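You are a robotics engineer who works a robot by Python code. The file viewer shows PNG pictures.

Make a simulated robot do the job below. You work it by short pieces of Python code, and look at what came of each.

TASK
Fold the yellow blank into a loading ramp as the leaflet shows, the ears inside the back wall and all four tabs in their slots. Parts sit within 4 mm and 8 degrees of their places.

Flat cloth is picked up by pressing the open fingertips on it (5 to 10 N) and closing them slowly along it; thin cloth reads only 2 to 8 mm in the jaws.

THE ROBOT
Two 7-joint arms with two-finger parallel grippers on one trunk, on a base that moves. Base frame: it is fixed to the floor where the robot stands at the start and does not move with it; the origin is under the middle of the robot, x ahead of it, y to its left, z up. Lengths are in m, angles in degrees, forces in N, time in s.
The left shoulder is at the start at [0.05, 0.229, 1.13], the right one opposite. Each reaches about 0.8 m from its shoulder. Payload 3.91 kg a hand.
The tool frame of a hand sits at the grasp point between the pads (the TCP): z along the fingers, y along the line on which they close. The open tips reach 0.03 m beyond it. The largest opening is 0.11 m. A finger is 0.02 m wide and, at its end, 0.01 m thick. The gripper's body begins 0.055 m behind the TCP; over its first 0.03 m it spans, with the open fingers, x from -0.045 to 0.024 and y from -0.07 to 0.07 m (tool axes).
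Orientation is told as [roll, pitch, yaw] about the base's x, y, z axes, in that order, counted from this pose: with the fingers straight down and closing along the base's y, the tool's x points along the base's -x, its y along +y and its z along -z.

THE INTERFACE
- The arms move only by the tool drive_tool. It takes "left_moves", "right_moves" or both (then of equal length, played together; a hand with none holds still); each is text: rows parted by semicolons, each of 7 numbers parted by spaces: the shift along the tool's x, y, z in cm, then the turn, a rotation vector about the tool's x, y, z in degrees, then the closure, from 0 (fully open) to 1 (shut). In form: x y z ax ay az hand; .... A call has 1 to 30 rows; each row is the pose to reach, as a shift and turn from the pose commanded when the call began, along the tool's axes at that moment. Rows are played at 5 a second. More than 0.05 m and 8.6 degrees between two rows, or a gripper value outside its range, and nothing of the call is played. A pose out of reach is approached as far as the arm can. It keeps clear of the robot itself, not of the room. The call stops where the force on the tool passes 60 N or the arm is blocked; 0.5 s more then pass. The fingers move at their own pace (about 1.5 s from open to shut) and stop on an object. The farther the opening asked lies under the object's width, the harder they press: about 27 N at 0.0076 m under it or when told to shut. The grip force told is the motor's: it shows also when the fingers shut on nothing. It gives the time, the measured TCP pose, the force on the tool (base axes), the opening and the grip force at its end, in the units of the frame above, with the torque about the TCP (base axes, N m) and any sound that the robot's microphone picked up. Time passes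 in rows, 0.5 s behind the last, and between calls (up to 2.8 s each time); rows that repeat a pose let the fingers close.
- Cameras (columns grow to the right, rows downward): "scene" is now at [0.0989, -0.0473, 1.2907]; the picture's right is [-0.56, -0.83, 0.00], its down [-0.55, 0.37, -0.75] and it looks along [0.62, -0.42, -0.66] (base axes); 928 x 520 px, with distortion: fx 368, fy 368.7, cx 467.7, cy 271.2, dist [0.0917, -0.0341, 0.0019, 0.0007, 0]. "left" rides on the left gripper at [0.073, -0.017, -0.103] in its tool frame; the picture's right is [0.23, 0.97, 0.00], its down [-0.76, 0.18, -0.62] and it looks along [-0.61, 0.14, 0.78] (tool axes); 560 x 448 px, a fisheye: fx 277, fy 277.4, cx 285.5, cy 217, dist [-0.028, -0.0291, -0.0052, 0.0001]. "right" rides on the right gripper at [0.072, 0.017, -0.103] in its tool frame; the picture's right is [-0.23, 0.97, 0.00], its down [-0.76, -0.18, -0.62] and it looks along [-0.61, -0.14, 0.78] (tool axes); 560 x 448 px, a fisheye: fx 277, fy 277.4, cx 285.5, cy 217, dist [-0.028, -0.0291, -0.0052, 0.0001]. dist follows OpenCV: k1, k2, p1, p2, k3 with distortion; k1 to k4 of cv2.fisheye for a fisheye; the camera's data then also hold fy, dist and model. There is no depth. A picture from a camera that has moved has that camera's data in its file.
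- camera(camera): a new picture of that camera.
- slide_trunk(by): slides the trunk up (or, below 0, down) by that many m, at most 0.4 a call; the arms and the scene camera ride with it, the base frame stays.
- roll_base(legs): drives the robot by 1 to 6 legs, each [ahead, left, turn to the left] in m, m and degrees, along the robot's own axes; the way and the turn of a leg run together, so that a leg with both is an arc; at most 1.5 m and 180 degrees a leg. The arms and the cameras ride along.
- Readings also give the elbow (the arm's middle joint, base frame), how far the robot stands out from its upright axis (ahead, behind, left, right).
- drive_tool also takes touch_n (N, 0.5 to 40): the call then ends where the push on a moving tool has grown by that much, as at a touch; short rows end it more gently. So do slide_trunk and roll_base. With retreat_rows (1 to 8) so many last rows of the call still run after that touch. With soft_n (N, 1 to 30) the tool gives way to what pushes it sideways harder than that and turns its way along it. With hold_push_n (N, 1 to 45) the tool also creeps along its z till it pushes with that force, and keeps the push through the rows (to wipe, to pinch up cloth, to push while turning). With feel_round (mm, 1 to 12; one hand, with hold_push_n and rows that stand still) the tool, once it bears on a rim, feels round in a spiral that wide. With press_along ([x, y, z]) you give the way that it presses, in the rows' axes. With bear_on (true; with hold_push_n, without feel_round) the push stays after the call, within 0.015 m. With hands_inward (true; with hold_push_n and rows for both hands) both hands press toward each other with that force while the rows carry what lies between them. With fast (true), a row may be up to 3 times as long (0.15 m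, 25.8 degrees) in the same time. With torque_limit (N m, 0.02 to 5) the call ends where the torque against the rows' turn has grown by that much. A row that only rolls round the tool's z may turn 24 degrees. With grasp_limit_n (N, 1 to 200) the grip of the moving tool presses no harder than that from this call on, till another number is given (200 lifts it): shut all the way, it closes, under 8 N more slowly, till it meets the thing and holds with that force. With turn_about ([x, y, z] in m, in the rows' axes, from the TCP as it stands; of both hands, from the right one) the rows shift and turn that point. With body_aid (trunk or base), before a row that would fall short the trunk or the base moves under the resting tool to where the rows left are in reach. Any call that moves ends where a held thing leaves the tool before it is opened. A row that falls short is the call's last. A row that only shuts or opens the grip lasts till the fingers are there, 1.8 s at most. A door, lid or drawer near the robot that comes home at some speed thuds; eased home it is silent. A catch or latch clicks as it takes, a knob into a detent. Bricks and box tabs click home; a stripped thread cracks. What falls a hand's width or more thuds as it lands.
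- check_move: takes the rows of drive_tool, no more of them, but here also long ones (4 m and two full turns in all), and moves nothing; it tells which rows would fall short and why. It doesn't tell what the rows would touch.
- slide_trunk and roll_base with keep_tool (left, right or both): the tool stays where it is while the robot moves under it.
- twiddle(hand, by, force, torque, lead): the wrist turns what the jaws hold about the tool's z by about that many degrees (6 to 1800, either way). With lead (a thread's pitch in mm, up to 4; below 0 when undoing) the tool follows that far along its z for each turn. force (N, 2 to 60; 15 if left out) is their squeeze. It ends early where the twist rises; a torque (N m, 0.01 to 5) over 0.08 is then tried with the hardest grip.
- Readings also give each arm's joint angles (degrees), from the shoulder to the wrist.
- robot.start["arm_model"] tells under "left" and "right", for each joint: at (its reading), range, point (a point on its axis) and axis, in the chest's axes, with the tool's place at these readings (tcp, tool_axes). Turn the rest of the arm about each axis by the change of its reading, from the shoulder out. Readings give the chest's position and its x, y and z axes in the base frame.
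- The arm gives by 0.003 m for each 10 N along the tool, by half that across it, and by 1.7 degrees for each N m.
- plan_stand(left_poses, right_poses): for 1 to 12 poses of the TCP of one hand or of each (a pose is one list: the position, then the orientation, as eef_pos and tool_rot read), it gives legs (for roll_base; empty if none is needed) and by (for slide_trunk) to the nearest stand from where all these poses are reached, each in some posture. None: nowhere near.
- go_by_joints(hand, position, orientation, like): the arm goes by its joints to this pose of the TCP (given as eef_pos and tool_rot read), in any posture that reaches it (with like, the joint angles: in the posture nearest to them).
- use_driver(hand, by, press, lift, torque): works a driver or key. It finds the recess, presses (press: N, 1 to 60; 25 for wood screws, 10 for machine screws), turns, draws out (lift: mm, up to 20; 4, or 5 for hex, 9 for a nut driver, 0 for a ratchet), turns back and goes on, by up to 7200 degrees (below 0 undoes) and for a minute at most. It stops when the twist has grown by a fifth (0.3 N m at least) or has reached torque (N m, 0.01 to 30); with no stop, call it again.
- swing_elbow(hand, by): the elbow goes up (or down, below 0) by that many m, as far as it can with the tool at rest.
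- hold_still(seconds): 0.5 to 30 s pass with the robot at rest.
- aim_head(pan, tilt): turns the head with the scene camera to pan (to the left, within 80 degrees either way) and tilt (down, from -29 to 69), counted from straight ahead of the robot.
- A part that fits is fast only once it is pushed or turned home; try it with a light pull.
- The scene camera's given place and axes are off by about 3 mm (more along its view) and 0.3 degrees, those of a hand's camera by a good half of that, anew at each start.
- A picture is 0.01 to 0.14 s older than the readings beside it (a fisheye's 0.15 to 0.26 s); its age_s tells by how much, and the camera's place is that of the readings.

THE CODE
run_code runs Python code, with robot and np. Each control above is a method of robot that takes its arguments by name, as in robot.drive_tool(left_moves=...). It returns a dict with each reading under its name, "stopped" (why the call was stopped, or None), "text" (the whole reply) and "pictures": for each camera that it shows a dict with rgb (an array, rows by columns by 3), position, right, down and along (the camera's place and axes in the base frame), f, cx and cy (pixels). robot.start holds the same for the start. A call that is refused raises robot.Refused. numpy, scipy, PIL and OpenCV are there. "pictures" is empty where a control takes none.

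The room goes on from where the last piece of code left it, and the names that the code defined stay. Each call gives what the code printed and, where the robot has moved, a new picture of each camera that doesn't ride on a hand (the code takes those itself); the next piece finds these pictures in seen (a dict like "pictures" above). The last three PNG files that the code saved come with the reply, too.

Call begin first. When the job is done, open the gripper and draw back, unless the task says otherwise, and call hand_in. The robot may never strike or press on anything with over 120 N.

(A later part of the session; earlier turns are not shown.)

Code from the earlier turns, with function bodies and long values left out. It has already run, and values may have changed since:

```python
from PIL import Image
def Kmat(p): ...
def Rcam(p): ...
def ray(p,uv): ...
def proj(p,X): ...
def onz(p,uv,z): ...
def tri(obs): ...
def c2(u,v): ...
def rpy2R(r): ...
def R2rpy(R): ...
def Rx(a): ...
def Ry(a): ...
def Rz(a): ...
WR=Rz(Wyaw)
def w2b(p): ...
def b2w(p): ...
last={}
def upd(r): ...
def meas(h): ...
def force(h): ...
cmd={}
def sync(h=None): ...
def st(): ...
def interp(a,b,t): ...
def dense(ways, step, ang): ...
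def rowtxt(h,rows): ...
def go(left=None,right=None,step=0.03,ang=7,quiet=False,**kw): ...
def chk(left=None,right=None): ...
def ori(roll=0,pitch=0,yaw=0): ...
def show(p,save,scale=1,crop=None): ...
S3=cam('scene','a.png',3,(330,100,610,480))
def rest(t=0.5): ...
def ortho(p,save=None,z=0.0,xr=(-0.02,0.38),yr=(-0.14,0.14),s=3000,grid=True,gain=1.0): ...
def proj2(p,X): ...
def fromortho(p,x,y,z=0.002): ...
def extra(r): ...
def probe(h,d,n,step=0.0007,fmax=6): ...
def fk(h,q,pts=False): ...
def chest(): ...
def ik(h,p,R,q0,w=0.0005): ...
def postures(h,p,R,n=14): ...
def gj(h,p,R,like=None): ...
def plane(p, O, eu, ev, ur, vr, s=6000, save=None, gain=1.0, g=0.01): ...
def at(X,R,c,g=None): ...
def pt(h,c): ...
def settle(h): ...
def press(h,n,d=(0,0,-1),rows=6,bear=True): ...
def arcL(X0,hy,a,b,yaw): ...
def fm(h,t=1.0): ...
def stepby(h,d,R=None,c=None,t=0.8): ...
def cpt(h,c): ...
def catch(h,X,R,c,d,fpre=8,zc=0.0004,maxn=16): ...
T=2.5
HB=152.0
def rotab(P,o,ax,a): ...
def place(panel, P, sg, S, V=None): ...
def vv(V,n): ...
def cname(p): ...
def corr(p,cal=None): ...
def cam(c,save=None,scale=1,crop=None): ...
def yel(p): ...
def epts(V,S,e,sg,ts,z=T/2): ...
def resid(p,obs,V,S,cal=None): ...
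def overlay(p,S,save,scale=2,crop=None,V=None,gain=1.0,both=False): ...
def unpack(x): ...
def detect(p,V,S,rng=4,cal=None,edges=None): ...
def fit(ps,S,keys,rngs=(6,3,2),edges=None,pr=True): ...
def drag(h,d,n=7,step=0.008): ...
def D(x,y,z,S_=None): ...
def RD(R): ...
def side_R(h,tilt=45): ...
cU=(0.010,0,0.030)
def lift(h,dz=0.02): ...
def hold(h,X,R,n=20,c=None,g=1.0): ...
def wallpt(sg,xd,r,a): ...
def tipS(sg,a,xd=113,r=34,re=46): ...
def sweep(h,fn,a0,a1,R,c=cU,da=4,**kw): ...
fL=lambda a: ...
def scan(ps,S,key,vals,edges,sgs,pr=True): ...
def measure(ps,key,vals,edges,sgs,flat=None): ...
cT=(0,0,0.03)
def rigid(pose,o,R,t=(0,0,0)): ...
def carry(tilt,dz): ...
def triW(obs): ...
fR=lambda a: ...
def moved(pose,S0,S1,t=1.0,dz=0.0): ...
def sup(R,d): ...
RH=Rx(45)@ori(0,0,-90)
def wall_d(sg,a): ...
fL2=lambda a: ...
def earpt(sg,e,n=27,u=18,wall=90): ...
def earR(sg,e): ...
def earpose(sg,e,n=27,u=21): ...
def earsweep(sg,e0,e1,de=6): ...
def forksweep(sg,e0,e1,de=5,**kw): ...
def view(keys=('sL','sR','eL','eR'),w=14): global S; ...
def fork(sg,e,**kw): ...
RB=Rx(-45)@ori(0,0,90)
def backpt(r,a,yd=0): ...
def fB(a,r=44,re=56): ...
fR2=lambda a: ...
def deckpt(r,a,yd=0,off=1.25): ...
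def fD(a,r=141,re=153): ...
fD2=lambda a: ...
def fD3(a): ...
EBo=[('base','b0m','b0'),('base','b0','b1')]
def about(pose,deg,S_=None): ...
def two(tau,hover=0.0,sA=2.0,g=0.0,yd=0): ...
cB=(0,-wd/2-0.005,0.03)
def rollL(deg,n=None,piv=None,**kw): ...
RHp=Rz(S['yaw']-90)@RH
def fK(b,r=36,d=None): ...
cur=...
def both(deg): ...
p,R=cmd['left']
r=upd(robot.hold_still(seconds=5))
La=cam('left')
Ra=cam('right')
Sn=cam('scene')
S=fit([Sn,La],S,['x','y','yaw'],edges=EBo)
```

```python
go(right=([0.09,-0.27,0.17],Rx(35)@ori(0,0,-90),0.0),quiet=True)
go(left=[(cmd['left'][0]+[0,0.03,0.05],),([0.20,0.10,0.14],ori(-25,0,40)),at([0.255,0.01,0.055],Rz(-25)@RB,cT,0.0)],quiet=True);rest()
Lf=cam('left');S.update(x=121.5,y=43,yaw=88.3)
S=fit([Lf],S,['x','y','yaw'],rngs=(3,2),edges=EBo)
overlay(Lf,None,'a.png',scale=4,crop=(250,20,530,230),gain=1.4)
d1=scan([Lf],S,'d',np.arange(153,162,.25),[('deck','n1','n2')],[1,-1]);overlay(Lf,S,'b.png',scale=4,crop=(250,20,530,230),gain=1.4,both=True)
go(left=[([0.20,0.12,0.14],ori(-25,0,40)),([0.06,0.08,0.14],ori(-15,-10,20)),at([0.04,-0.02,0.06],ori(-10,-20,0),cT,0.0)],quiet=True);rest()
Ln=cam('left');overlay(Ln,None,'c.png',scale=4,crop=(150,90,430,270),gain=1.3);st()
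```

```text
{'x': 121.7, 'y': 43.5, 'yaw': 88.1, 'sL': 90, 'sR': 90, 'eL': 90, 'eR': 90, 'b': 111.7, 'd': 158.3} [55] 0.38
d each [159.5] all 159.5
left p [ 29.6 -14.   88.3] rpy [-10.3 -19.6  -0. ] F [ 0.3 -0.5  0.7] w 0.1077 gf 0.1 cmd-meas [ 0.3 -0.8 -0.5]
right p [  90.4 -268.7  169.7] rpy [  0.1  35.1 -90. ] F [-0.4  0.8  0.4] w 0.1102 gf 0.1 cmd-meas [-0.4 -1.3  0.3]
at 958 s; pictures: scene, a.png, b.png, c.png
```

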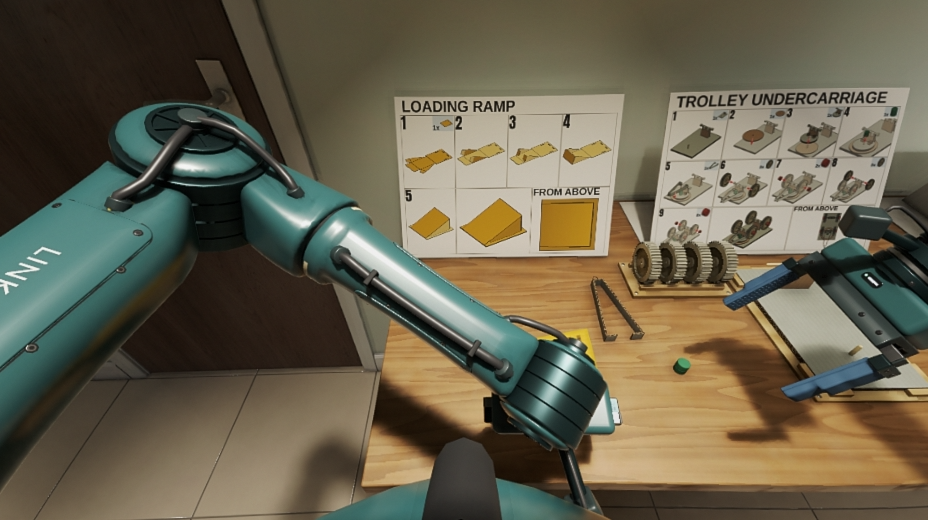

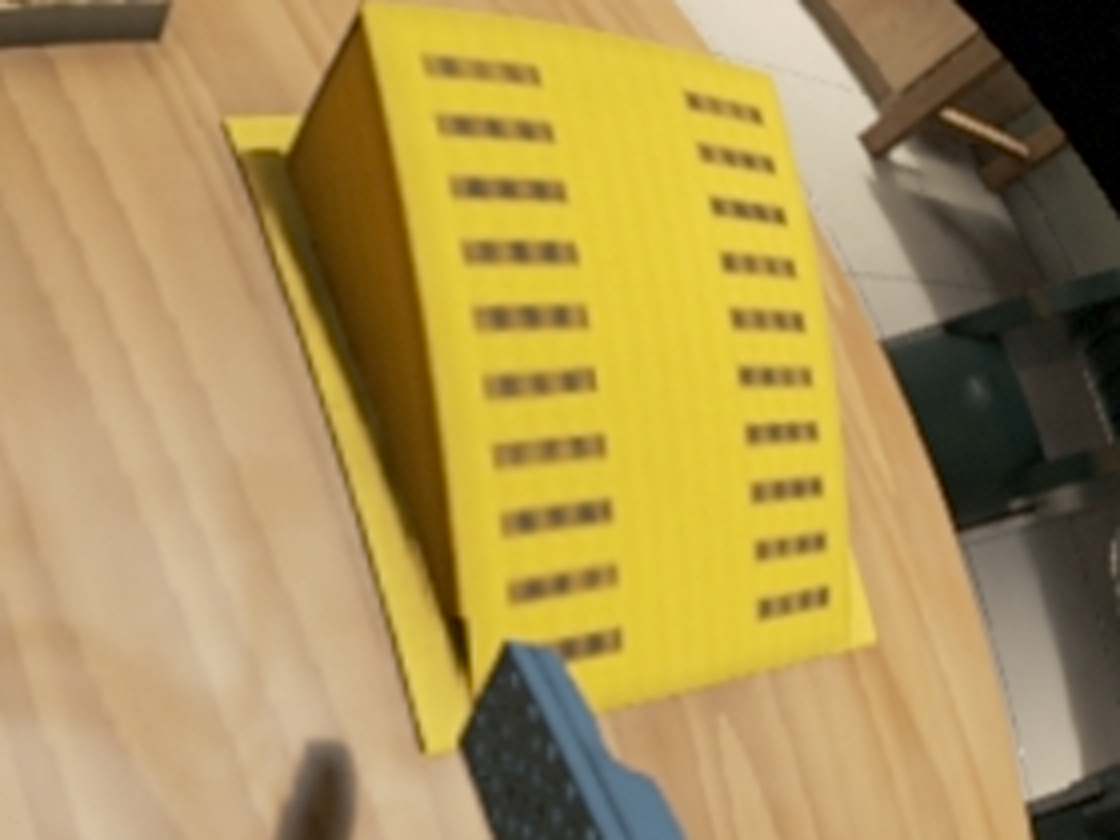

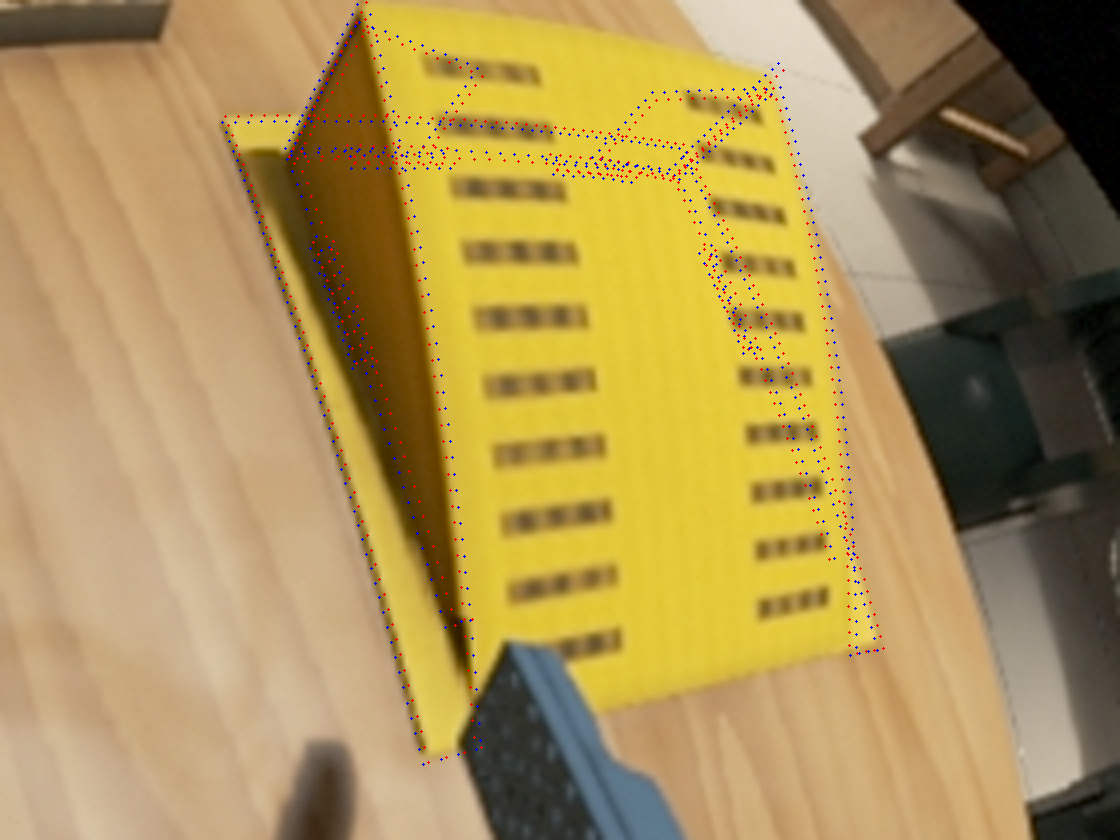

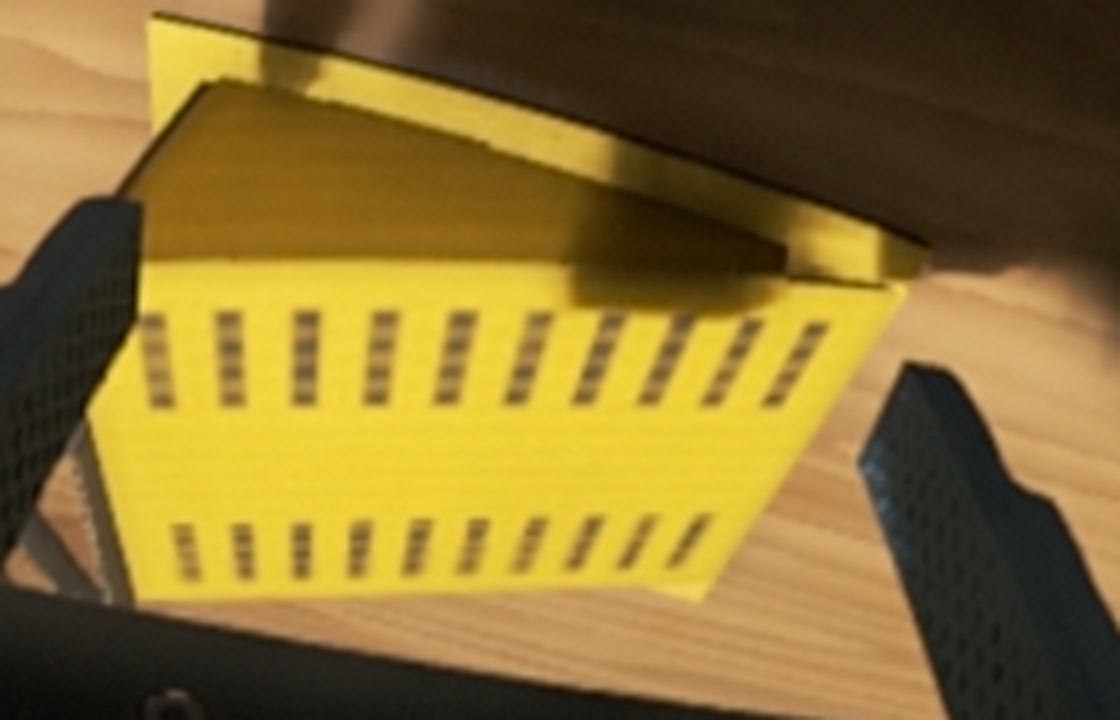

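```python
go(left=[([0.05,0.05,0.18],ori(-10,-10,0),0.0),([0.06,0.33,0.22],ori(-10,0,0),0.0)],right=[([0.08,-0.28,0.22],None,0.0),([0.06,-0.30,0.24],None,0.0)])
r=upd(robot.hold_still(seconds=20));print(extra(r))
Sn=cam('scene');S=fit([Sn],S,['x','y','yaw'],rngs=(2,2),edges=EBo);overlay(Sn,S,'c.png',scale=6,crop=(460,300,640,445))
Image.fromarray(np.hstack([ortho(corr(p),None,z=0.003,xr=(0.08,0.42),yr=(-0.32,-0.10),s=2400) for p in(S3,Sn)])).save('a.png')
```

```text
left p [ 60.6 332.2 219.4] rpy [-10.5   0.2  -0.2] F [ 0.5 -0.7  0.8] w 0.1077 gf 0.0 cmd-meas [-0.6 -2.2  0.6]
right p [  58.9 -298.6  239.6] rpy [  0.   35.1 -90.1] F [-0.1  0.2  0. ] w 0.1102 gf 0.2 cmd-meas [ 1.1 -1.4  0.4]
[]
{'x': 121.8, 'y': 43.0, 'yaw': 88.3, 'sL': 90, 'sR': 90, 'eL': 90, 'eR': 90, 'b': 111.7, 'd': 158.3} [65] 0.39
at 981 s; pictures: scene, c.png, a.png
```

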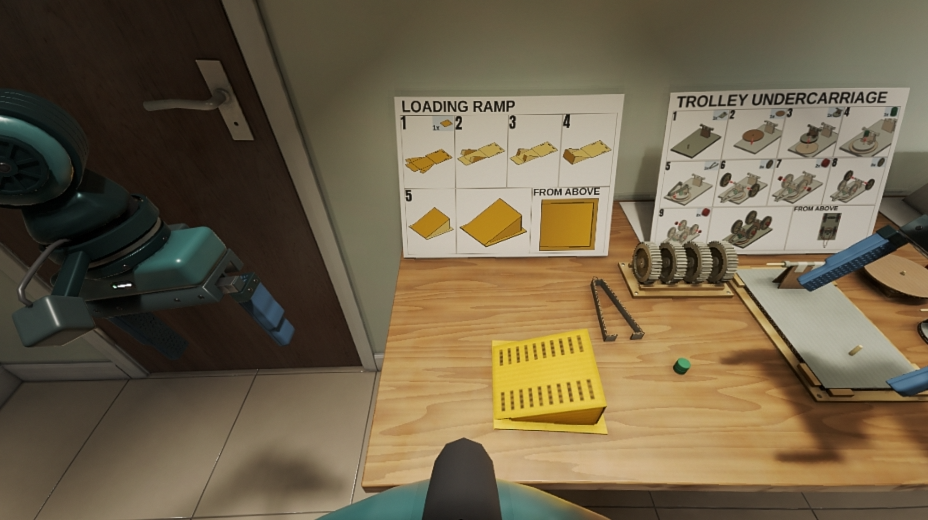

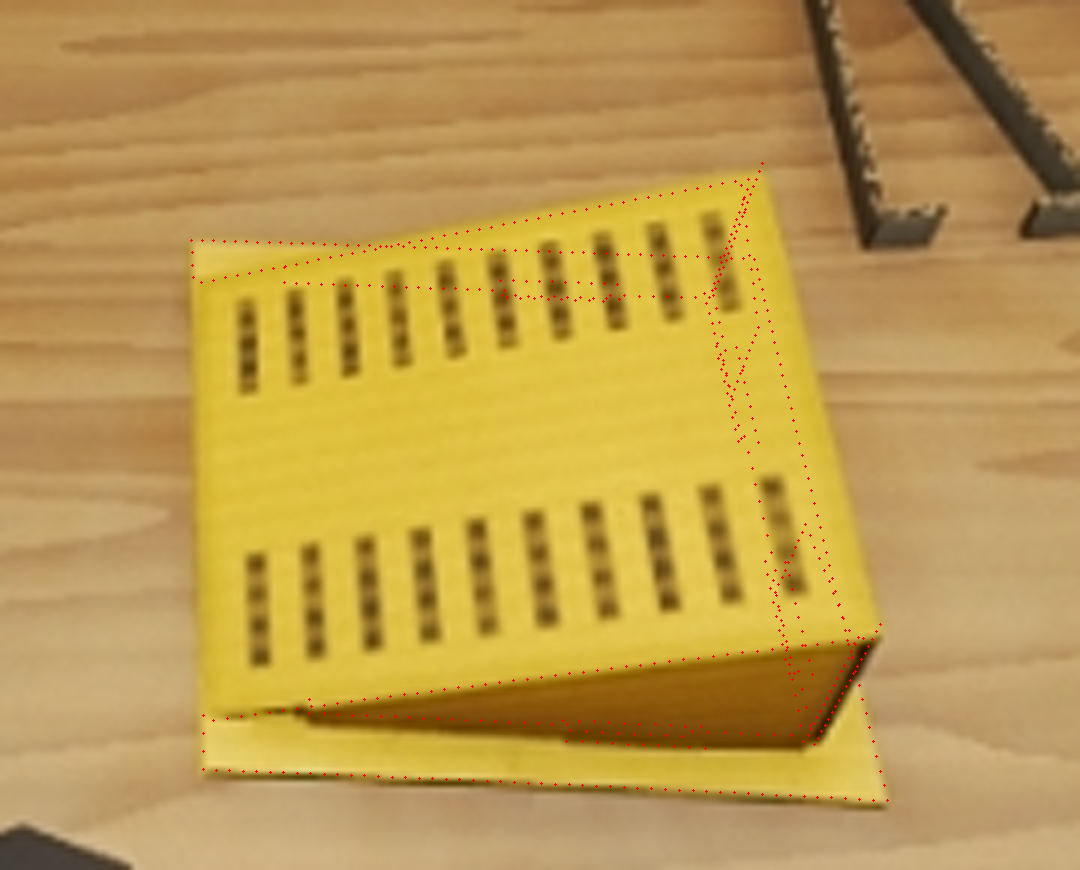

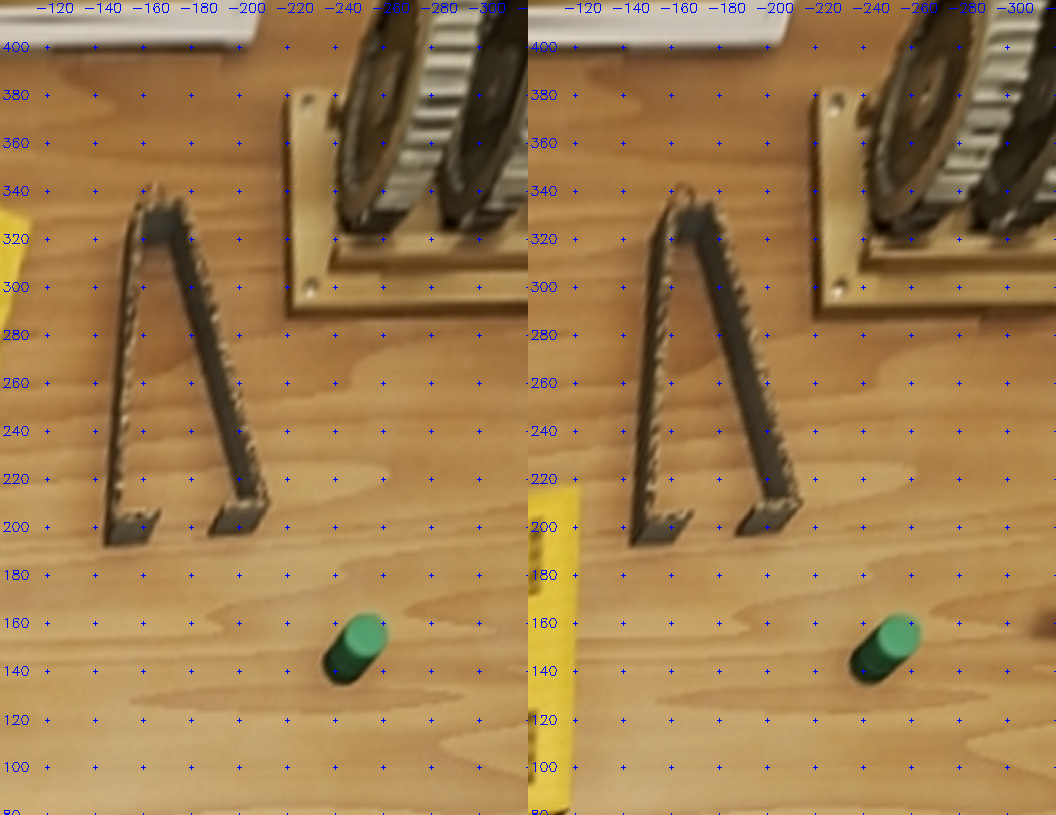

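Request:
hand_in()

```text
Handed in.
```

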